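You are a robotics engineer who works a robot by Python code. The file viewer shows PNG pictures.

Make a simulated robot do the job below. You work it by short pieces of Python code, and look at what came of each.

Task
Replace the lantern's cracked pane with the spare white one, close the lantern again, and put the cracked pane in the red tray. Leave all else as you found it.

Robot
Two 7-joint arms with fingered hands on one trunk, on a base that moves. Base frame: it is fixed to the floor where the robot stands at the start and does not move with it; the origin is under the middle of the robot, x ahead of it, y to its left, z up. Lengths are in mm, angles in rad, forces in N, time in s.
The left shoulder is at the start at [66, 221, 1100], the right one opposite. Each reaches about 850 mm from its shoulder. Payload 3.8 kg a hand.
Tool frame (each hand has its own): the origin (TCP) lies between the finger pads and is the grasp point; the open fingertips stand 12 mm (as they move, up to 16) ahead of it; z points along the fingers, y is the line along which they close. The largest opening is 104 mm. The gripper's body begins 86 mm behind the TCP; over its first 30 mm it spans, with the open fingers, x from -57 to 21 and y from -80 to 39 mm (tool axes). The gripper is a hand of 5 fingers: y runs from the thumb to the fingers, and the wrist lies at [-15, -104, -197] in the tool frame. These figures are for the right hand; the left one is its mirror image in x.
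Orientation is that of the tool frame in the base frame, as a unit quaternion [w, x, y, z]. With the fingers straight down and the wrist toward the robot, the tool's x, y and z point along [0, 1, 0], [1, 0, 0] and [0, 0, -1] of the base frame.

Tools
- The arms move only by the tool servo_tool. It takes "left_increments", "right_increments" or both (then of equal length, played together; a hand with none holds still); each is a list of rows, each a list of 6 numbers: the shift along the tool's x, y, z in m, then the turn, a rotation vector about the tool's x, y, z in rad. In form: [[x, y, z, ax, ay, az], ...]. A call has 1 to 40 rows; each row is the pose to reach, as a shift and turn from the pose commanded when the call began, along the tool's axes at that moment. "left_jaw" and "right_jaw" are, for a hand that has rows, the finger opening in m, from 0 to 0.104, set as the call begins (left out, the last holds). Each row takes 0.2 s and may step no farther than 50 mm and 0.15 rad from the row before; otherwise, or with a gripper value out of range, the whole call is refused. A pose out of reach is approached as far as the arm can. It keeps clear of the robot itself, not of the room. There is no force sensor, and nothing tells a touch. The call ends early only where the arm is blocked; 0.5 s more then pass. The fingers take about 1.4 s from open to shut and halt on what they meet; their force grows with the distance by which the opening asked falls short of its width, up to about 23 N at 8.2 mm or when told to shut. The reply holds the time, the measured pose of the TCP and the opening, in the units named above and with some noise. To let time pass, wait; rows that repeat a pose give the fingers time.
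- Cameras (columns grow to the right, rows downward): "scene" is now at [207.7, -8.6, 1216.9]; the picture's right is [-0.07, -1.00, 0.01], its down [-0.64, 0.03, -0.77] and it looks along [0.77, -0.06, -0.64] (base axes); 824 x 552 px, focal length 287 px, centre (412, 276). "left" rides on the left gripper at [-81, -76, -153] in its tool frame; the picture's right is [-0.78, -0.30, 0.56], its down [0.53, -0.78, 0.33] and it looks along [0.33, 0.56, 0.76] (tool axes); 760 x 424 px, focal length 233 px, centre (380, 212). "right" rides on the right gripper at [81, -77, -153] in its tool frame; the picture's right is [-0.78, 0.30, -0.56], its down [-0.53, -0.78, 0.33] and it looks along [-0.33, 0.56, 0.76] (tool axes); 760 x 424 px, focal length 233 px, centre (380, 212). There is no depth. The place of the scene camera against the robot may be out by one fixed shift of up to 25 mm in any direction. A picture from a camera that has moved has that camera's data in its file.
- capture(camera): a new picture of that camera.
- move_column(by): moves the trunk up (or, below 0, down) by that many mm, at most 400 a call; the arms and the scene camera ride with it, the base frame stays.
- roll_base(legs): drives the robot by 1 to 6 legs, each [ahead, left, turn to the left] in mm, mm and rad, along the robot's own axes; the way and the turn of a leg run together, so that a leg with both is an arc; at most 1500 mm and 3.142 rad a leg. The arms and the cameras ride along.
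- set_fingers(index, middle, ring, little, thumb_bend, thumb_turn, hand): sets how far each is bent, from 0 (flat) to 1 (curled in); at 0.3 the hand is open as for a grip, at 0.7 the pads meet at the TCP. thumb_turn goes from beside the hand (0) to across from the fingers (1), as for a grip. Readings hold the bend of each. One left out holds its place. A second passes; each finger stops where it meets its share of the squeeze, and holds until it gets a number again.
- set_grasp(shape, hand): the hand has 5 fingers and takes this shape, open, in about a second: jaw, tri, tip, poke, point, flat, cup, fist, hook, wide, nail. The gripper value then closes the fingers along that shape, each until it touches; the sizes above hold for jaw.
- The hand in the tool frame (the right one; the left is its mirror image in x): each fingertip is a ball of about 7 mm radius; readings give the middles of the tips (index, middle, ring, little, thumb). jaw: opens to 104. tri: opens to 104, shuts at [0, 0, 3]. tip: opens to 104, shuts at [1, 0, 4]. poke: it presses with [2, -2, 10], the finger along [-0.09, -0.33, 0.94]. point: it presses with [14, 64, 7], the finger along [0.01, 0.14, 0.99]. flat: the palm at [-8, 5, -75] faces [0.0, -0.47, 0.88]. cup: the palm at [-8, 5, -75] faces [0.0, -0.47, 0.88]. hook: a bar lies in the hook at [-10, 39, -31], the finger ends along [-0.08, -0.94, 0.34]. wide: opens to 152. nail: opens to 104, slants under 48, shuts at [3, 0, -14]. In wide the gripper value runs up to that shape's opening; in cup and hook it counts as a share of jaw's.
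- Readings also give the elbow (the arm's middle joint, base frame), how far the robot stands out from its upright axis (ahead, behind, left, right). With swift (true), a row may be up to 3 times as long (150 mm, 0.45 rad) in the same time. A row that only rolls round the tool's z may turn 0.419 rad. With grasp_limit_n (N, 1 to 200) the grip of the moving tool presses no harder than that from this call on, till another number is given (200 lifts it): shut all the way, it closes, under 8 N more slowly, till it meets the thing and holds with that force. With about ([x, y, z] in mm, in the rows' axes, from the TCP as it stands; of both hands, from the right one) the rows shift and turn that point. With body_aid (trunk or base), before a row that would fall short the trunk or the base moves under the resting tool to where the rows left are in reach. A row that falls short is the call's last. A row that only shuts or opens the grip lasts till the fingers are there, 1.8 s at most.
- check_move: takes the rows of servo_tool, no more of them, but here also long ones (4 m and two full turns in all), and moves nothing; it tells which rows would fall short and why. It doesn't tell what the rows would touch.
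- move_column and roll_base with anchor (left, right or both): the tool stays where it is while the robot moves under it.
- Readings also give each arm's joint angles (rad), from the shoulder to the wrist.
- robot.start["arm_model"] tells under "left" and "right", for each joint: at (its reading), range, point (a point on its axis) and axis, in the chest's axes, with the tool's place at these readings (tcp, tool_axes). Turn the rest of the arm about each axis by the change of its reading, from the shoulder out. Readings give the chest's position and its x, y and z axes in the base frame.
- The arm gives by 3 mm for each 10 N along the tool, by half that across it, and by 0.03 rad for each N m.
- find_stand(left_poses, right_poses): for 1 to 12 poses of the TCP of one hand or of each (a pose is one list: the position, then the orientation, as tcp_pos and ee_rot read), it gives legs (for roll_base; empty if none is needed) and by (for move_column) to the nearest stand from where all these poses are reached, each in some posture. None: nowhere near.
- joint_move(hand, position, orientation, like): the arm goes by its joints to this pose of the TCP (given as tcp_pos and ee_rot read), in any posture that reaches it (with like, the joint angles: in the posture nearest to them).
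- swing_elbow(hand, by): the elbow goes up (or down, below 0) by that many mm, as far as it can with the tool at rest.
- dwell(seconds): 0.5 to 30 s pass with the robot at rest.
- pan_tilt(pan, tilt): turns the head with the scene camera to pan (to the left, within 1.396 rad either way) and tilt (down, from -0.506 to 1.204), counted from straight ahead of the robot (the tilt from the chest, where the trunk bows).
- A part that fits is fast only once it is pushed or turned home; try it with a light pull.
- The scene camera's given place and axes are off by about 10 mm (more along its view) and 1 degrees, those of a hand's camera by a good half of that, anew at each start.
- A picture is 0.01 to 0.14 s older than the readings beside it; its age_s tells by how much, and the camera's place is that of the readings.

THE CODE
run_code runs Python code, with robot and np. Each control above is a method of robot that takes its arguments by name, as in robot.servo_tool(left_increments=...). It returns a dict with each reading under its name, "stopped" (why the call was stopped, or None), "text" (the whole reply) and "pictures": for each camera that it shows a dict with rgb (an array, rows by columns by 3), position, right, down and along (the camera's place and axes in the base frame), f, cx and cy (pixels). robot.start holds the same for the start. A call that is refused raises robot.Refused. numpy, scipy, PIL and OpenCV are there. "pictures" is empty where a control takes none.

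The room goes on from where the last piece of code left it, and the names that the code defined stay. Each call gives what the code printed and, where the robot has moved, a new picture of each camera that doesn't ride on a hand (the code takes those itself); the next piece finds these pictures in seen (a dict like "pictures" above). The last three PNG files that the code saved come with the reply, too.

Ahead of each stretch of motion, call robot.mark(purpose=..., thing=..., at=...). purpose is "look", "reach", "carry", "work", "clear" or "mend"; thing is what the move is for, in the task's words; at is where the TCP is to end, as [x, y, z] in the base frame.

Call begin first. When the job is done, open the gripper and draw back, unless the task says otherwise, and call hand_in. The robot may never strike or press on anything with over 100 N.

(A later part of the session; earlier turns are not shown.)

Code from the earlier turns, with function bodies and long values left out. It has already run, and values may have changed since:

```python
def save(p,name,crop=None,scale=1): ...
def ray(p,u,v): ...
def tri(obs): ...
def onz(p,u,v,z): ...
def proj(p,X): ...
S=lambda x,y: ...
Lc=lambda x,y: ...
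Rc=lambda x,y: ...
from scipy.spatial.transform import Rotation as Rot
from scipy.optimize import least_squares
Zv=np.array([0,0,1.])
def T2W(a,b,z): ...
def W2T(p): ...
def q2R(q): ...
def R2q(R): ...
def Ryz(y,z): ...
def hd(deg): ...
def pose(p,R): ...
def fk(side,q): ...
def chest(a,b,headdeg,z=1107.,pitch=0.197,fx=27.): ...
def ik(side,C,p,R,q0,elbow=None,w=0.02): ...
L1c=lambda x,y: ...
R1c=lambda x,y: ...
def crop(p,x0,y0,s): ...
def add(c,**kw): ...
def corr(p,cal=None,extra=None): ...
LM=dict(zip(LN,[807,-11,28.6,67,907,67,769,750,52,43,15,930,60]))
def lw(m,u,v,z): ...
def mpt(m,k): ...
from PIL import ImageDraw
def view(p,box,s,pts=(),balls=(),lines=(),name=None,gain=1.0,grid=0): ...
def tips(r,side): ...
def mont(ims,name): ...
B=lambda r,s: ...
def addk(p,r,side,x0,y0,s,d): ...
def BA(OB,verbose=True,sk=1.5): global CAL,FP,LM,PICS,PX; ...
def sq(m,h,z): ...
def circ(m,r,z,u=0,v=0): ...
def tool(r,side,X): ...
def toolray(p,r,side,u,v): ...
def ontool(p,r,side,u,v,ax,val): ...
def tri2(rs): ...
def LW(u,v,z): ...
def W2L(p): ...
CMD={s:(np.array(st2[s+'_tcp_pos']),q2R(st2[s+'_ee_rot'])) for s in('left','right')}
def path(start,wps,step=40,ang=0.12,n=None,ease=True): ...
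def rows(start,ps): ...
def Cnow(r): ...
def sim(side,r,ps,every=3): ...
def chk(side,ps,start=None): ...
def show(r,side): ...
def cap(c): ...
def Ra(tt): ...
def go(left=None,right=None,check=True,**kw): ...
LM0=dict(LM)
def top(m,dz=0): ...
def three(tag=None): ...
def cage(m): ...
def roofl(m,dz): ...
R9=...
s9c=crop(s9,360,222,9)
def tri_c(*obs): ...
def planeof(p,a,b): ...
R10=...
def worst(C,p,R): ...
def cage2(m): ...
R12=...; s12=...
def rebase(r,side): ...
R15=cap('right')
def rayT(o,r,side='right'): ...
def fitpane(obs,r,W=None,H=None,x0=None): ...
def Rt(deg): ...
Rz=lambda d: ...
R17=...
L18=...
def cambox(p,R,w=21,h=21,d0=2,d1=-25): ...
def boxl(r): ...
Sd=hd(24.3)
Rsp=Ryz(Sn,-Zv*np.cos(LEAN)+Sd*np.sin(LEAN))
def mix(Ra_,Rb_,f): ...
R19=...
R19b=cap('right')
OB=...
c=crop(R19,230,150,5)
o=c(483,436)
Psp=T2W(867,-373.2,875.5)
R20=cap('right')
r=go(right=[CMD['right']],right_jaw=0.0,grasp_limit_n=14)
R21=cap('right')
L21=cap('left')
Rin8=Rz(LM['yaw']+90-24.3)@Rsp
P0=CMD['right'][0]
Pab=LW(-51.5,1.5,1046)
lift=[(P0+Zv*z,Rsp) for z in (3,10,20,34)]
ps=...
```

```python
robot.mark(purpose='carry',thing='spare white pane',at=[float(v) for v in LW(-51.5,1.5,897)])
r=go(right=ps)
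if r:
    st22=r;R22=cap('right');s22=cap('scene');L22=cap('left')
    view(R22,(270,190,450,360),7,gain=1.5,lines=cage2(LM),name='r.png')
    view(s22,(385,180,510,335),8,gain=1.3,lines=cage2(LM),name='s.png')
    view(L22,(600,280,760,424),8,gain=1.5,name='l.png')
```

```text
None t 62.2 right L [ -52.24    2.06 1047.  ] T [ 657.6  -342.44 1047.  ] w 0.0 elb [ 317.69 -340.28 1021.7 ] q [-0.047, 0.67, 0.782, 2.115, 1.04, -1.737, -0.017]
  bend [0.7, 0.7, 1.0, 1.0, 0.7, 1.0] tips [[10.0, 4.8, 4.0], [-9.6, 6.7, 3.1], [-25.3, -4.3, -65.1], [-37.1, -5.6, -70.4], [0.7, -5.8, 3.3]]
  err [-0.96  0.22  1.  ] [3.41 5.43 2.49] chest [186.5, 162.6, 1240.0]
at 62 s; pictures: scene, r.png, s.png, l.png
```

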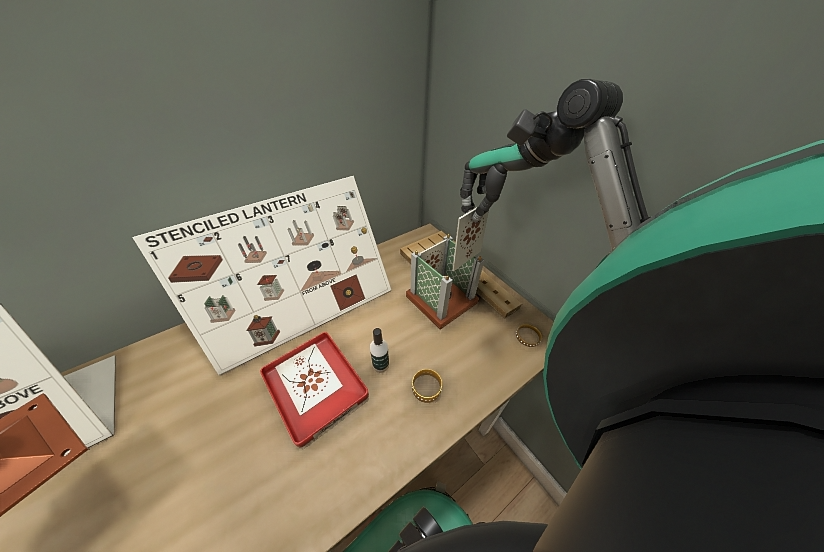

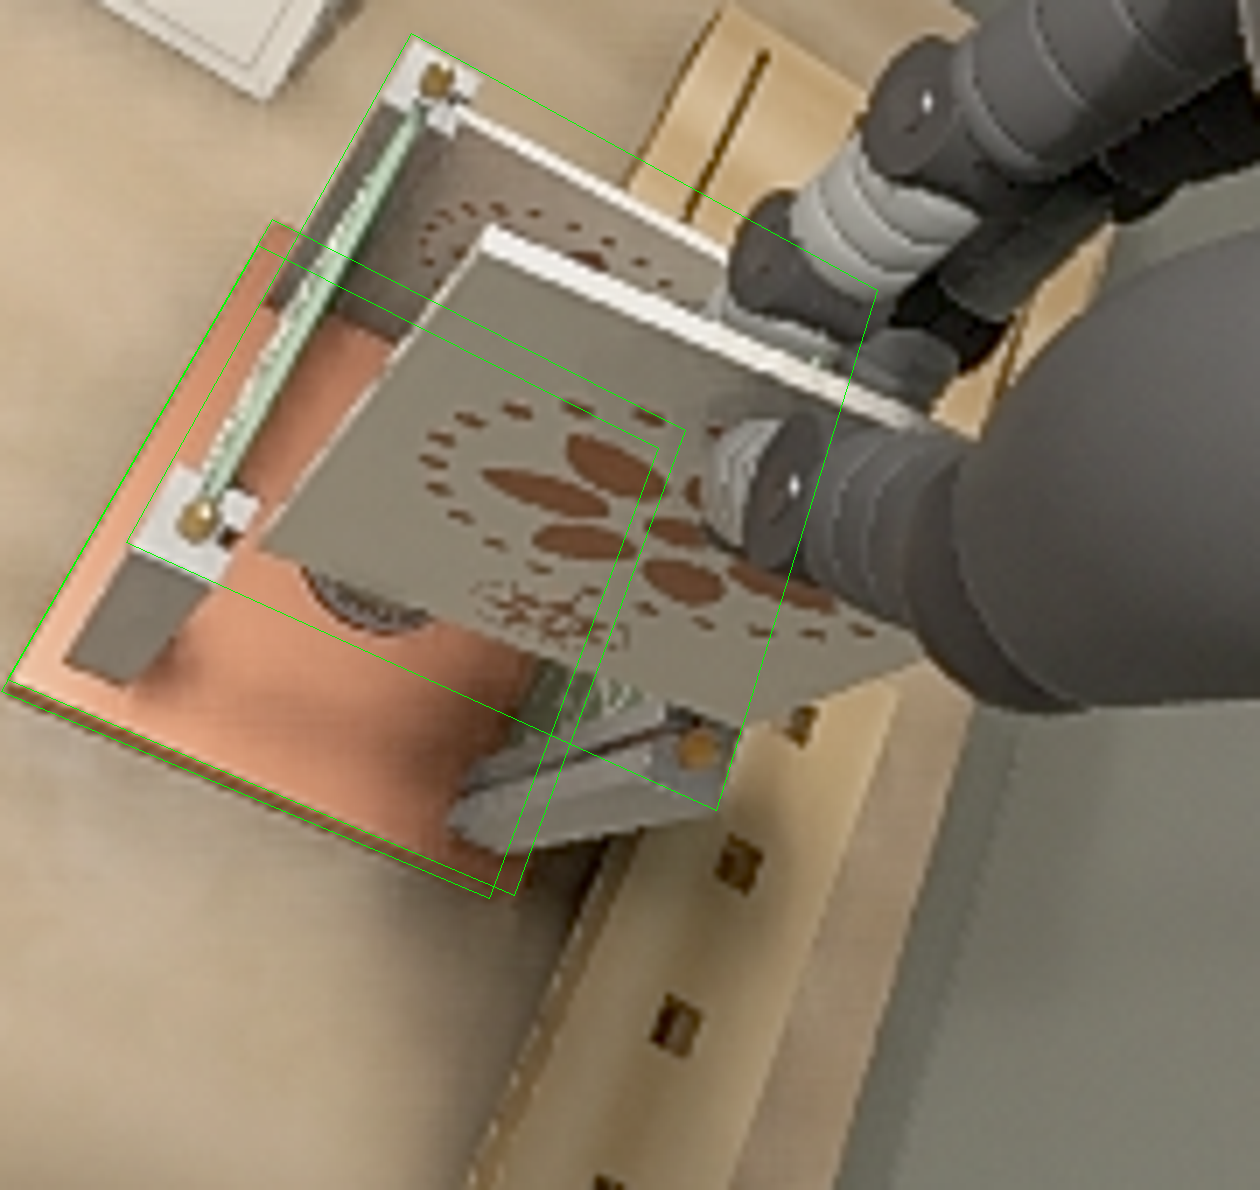

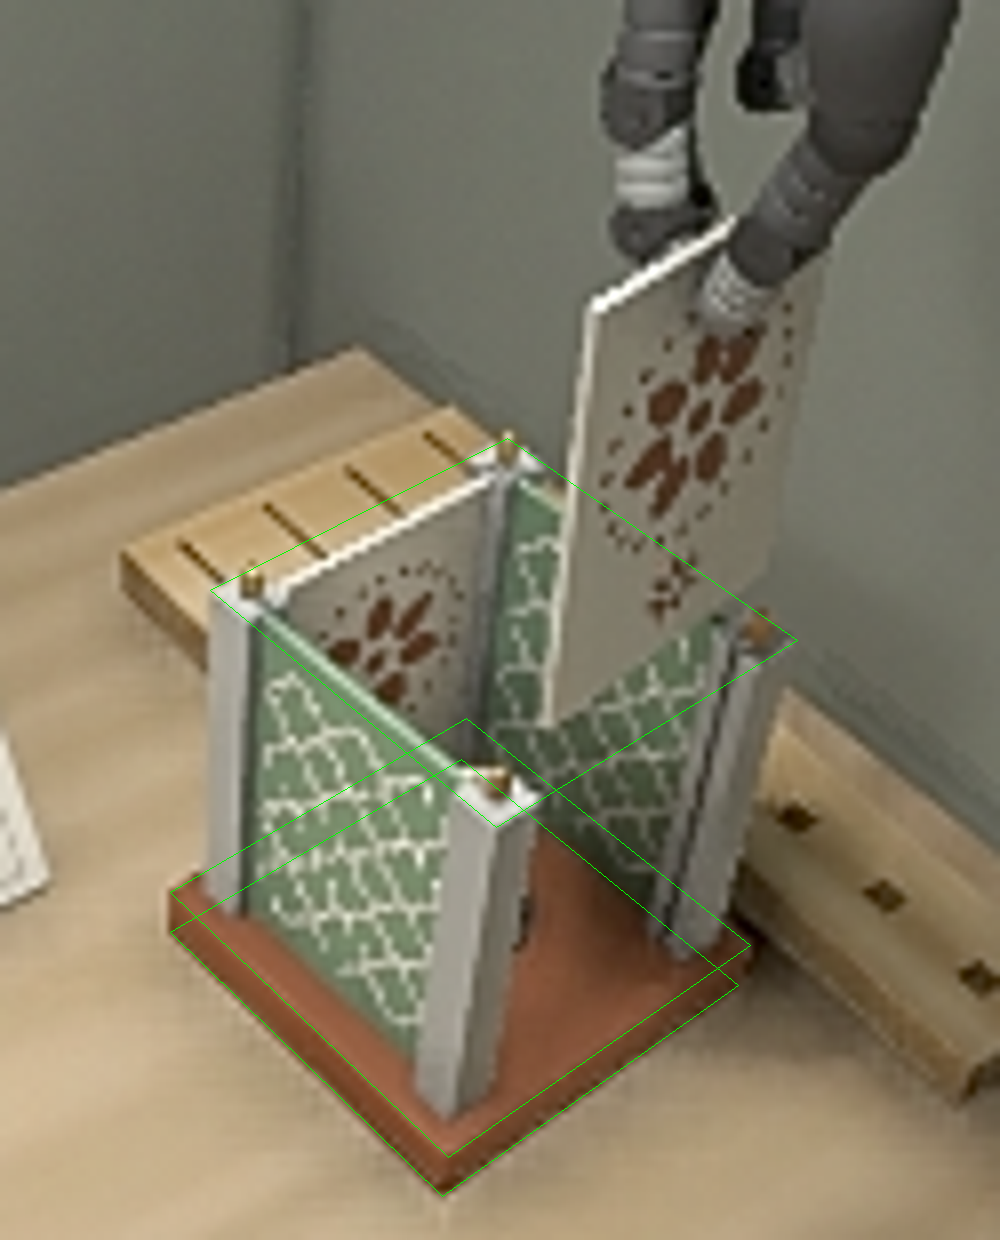

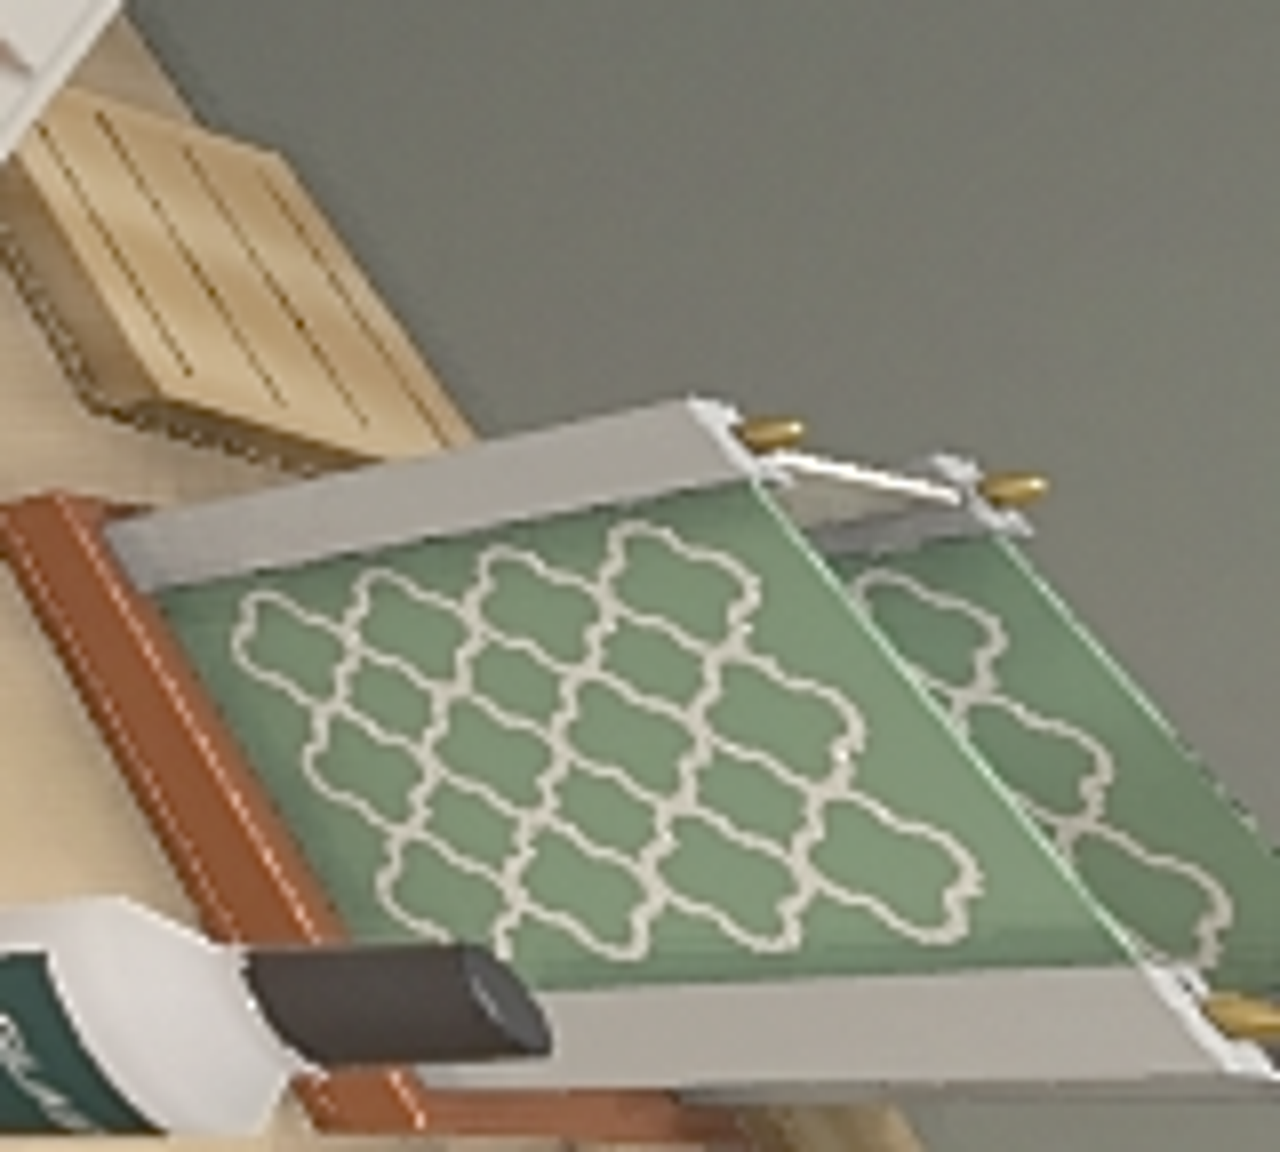

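```python
def capavg(c,n=4):
    ps_=[cap(c) for _ in range(n)];p=dict(ps_[-1]);p['rgb']=np.mean([q['rgb'] for q in ps_],0).round().astype(np.uint8);return p
R22=capavg('right');s22=capavg('scene')
def zoom(p,x0,y0,w,h,s,gain=1.0,contrast=False,**kw):
    q=dict(p)
    if contrast:
        a=p['rgb'].astype(float);sub=a[y0:y0+h,x0:x0+w];lo,hi=np.percentile(sub,0.5),np.percentile(sub,99.5);q['rgb']=np.clip((a-lo)/(hi-lo)*255,0,255).astype(np.uint8)
    im=view(q,(x0,y0,x0+w,y0+h),s,gain=gain,**kw);d=ImageDraw.Draw(im)
    for x in range((x0//5+1)*5,x0+w,5): d.line([(x-x0)*s,0,(x-x0)*s,8],fill=(255,255,0));d.text(((x-x0)*s+2,8),str(x),fill=(255,255,0))
    for y in range((y0//5+1)*5,y0+h,5): d.line([0,(y-y0)*s,8,(y-y0)*s],fill=(255,255,0));d.text((10,(y-y0)*s-5),str(y),fill=(255,255,0))
    return im
mont([zoom(R22,283,248,36,36,20,contrast=True),zoom(R22,352,277,36,36,20,contrast=True)],'r.png')
mont([zoom(s22,435,260,28,32,24,contrast=True),zoom(s22,464,243,28,32,24,contrast=True)],'s.png')
mont([zoom(R22,328,213,28,28,24,contrast=True),zoom(s22,450,200,42,28,20,contrast=True)],'l.png')
```

```text
at 62 s; pictures: r.png, s.png, l.png
```

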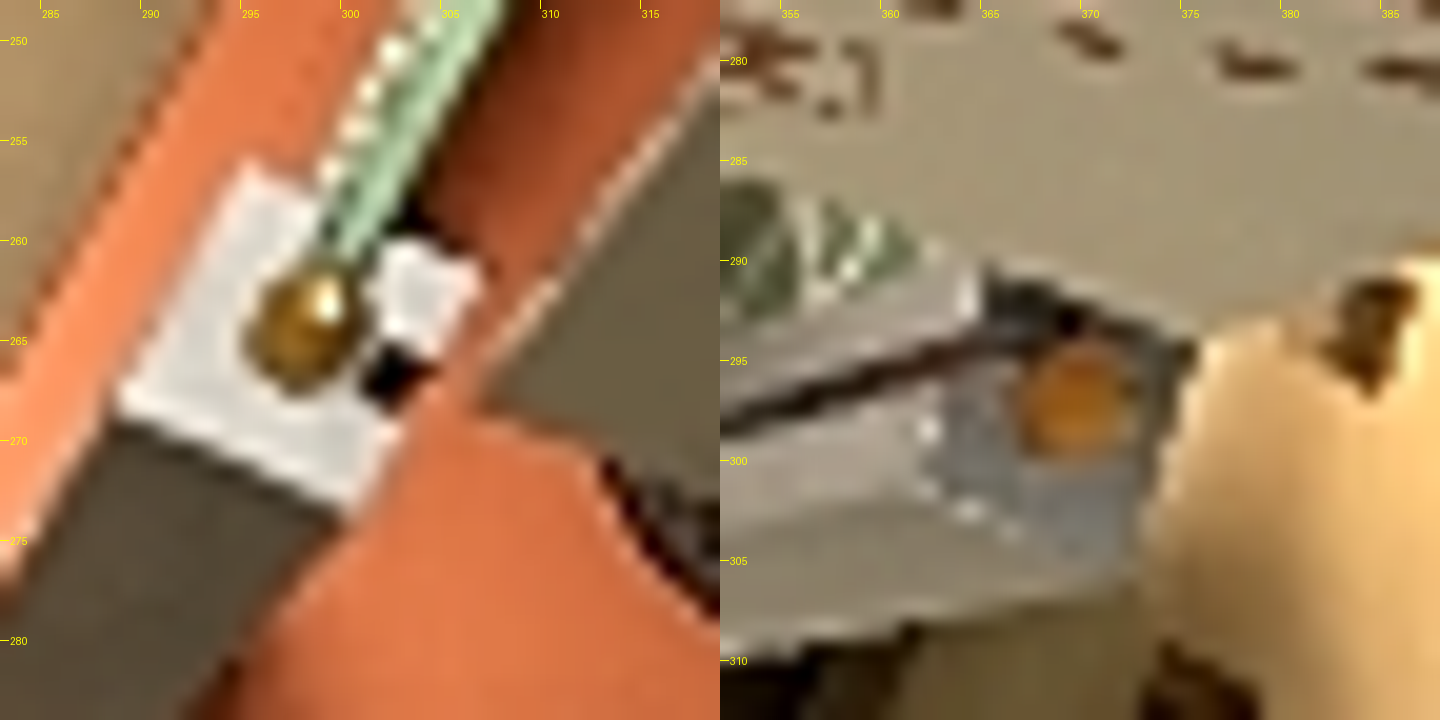

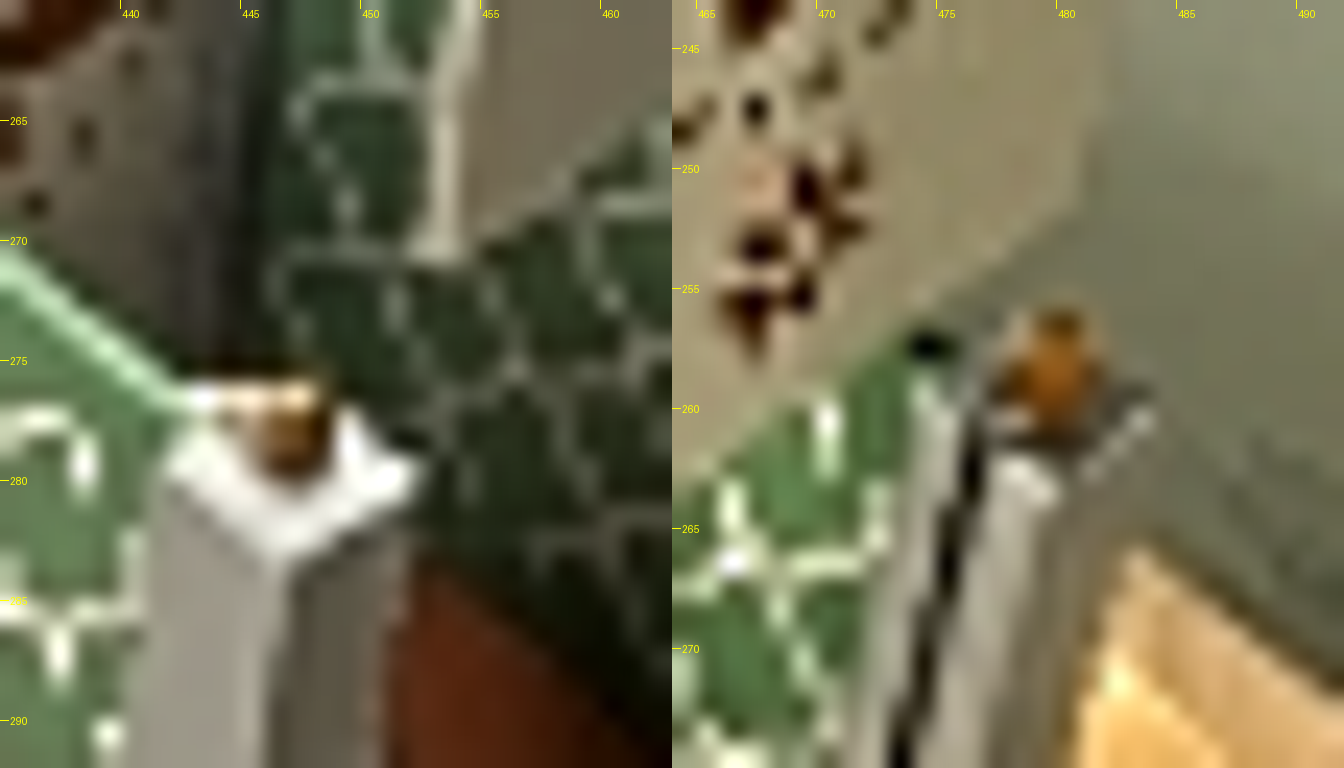

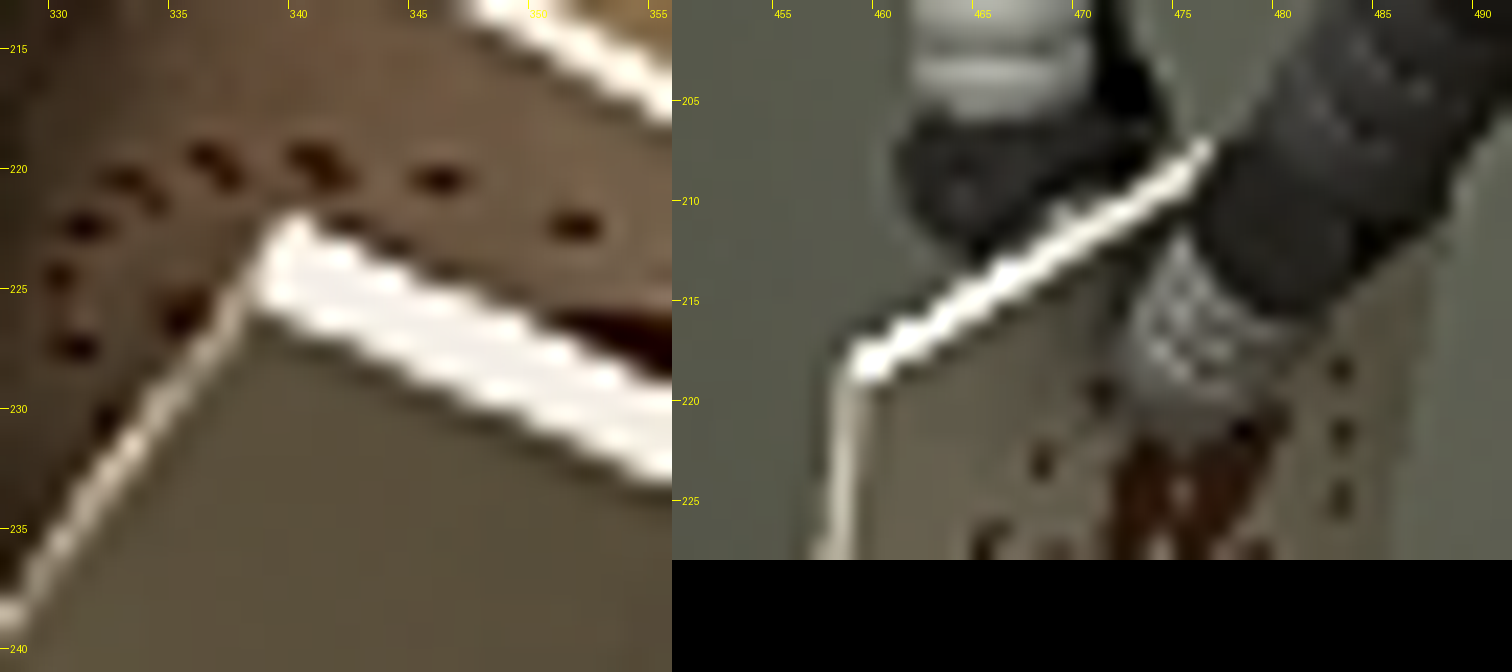

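```python
def joint(obs,pics,x0=None,Wp=(89,1.0),Hp=(125,1.5),verbose=True):
    # pane: top-centre (u,v,z), rotvec in L axes (deg); posts: outer corner (u,v) each, size; z of post tops
    def un(x):
        Rp=Rot.from_rotvec(np.radians(x[3:6])).as_matrix();W,H=x[6:8];ps_,zt_=x[12:14]
        def g(k):
            if k[0]=='p': return x[:3]+Rp@np.array([k[1]*1.5,k[2]*W/2,-k[3]*H])
            o=x[8:10] if k[0]=='L' else x[10:12];sg=-1 if k[0]=='L' else 1
            return np.array([o[0]+k[1]*ps_,o[1]+sg*k[2]*ps_,zt_])
        return g
    def f(x):
        g=un(x);ex=x[14:].reshape(-1,6);cp={id(p):corr(p,None,e) for p,e in zip(pics,ex)}
        res=[(proj(cp[id(p)],LW(*g(k)))-[u,v])/0.3 for k,p,u,v in obs]
        return np.concatenate([np.ravel(res),[(x[6]-Wp[0])/Wp[1],(x[7]-Hp[0])/Hp[1],(x[12]-16)/1,(x[13]-912.2)/1.],(ex/np.array([.7,.7,.7,2,2,2])).ravel()])
    x=np.concatenate([[-52,2,1060,0,0,0,89,125,-60,59,-60,-57,16,912],np.zeros(6*len(pics))])
    s=least_squares(f,x,loss='soft_l1',f_scale=1.5);g=un(s.x);Cv=np.linalg.inv(s.jac.T@s.jac)
    def rel(x):
        g=un(x);return np.concatenate([g(('p',0,1,1))-g(('L',.5,1)),g(('p',0,-1,1))-g(('R',.5,1))])
    Jr=np.array([(rel(s.x+np.eye(len(x))[i]*1e-4)-rel(s.x))/1e-4 for i in range(len(x))]).T
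    if verbose:
        print('x',s.x[:14]);print('sd',np.sqrt(np.diag(Cv))[:14]);print('res px',(s.fun[:2*len(obs)]*.3).round(1).reshape(-1,2).tolist())
        print('bottom corners',g(('p',0,1,1)),g(('p',0,-1,1)));print('mouths',g(('L',.5,1)),g(('R',.5,1)));print('rel',rel(s.x),'sd',np.sqrt(np.diag(Jr@Cv@Jr.T)))
    return s.x,g
obs22=[(('p',-1,1,0),R22,338.3,225.9),(('p',1,1,0),R22,340.1,221.9),(('p',-1,1,1),R22,306.6,268.5),(('p',-1,-1,1),R22,376.2,294.0),
(('L',0,0),R22,288.6,268.6),(('L',0,1),R22,300.5,273.4),(('L',1,0),R22,295.3,255.7),(('L',1,1),R22,307.3,261.2),(('L',.5,1),R22,304.1,267.4),
(('R',0,1),R22,361.6,301.0),(('R',0,0),R22,372.3,306.0),(('R',.5,1),R22,363.9,294.5),
(('p',-1,1,0),s22,459.9,219.3),(('p',-1,1,1),s22,454.2,271.0),(('p',-1,-1,1),s22,480.8,251.3),
(('L',0,0),s22,446.9,283.2),(('L',0,1),s22,452.6,279.4),(('L',1,0),s22,441.8,279.2),(('R',0,1),s22,478.8,264.2),(('R',0,0),s22,484.2,260.2)]
x22,g22=joint(obs22,[R22,s22])
def panel(g): return [[LW(*g(('p',-1,a,b))) for a,b in[(1,0),(-1,0),(-1,1),(1,1),(1,0)]]]+[[LW(*g((s,a,b))) for a,b in[(0,0),(0,1),(1,1),(1,0),(0,0)]] for s in 'LR']
view(R22,(280,210,420,320),10,gain=1.3,lines=panel(g22),name='r.png')
view(s22,(435,190,500,290),12,gain=1.3,lines=panel(g22),name='s.png')
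```

```text
x [ -49.88   -0.19 1060.09   -1.31    1.64    4.22   88.57  123.5   -59.85   58.46  -59.89  -57.12   16.02  912.33]
sd [0.98 0.85 1.13 0.21 0.31 0.31 0.59 1.1  0.88 0.85 0.92 1.05 0.21 0.89]
res px [[0.2, -0.3], [-0.3, 0.2], [0.0, 0.1], [0.1, 0.1], [-0.1, -0.8], [0.5, 0.1], [-0.1, 0.1], [-0.0, 0.3], [0.1, 0.0], [-0.0, -0.1], [-0.0, -0.3], [-0.3, 0.2], [0.2, -0.1], [-0.4, 0.1], [-0.1, 0.0], [0.0, 0.2], [-0.1, 0.6], [-0.2, -0.2], [0.7, -1.0], [0.1, -0.0]]
bottom corners [-56.59  41.02 935.71] [-50.05 -47.29 937.64]
mouths [-51.84  42.44 912.33] [-51.88 -41.1  912.33]
rel [-4.75 -1.42 23.38  1.83 -6.2  25.31] sd [0.48 0.41 1.06 0.52 0.62 1.02]
at 62 s; pictures: r.png, s.png
```

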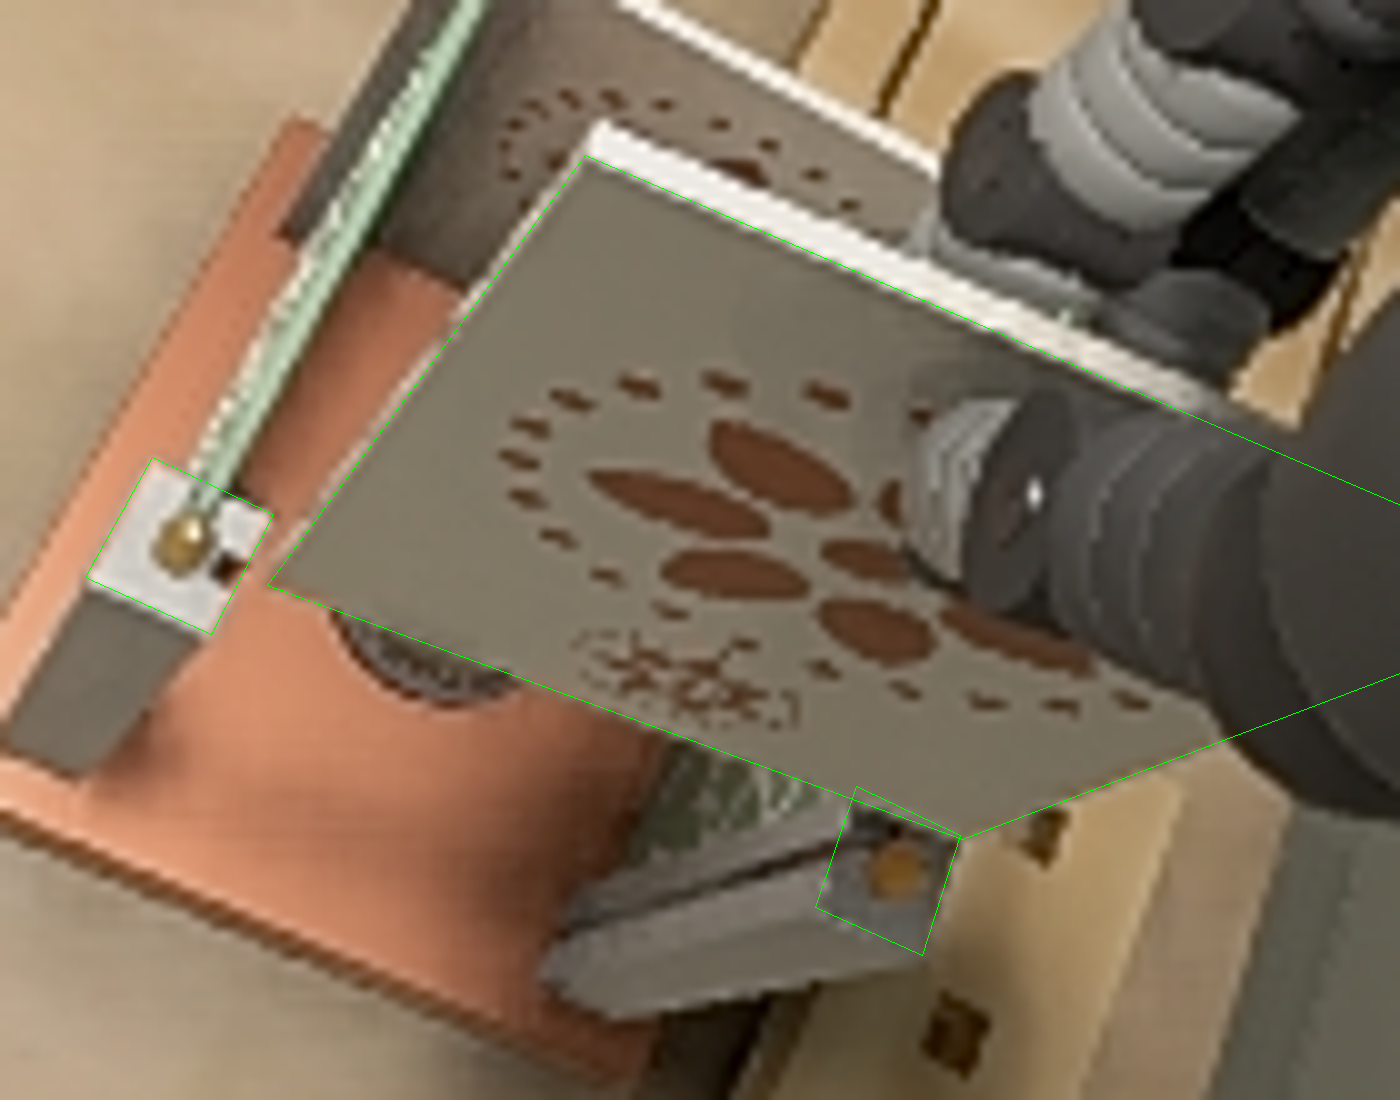

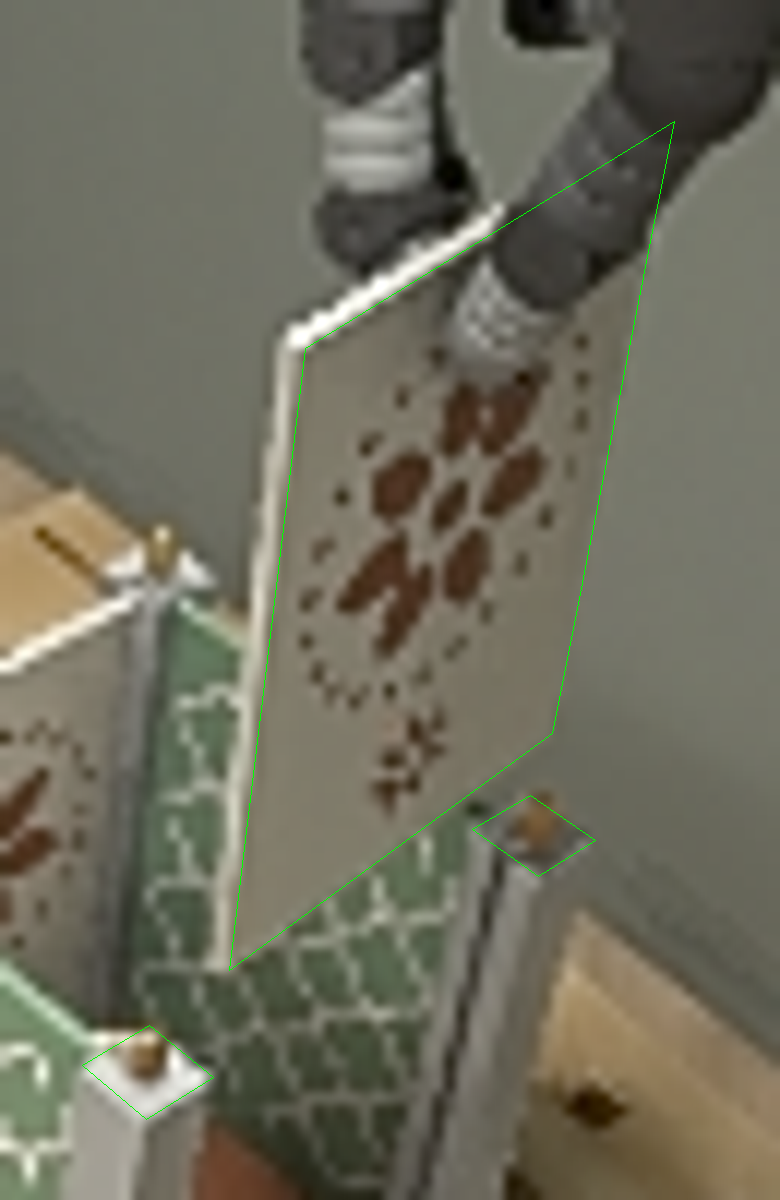

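```python
ML=np.column_stack([hd(LM0['yaw']),hd(LM0['yaw']+90),Zv])
def correct(x,g,dz,roll=0.,frac=1.):
    Rc_=ML@Rot.from_euler('x',roll,degrees=True).as_matrix()@Rot.from_rotvec(-frac*np.radians(x[3:6])).as_matrix()@ML.T
    b=LW(*g(('p',0,0,1)));t=LW(*((g(('L',.5,1))+g(('R',.5,1)))/2+[0,0,dz]))
    p,R=CMD['right'];return t+Rc_@(p-b),Rc_@R
p1,R1_=correct(x22,g22,4.5)
print(W2L(p1))
robot.mark(purpose='carry',thing='spare white pane',at=[float(v) for v in p1-Zv*134])
r=go(right=[(CMD['right'][0]*.3+(p1+Zv*14)*.7,mix(CMD['right'][1],R1_,.7)),(p1+Zv*10,R1_),(p1+Zv*3,R1_),(p1,R1_)])
st23=r;R23=capavg('right');s23=capavg('scene')
mont([zoom(R23,283,250,36,36,20,contrast=True),zoom(R23,354,279,36,36,20,contrast=True)],'r.png')
mont([zoom(s23,435,262,28,32,24,contrast=True),zoom(s23,464,245,28,32,24,contrast=True)],'s.png')
mont([zoom(R23,328,213,28,28,24,contrast=True),zoom(s23,448,208,42,28,20,contrast=True)],'l.png')
```

```text
[ -52.94    2.69 1026.24]
None t 63.3 right L [ -54.88    1.99 1029.  ] T [ 654.97 -342.67 1029.  ] w 0.0 elb [ 301.25 -327.41 1006.5 ] q [-0.098, 0.585, 0.801, 2.155, 0.977, -1.674, 0.0]
  bend [0.7, 0.7, 1.0, 1.0, 0.7, 1.0] tips [[7.6, 6.2, 4.0], [-9.6, 6.7, 3.1], [-25.3, -4.3, -65.1], [-37.1, -5.6, -70.4], [0.7, -5.8, 3.3]]
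  err [-1.39 -1.54  2.76] [ 3.46  3.15 -2.65] chest [186.4, 162.6, 1240.0]
at 63 s; pictures: scene, r.png, s.png, l.png
```

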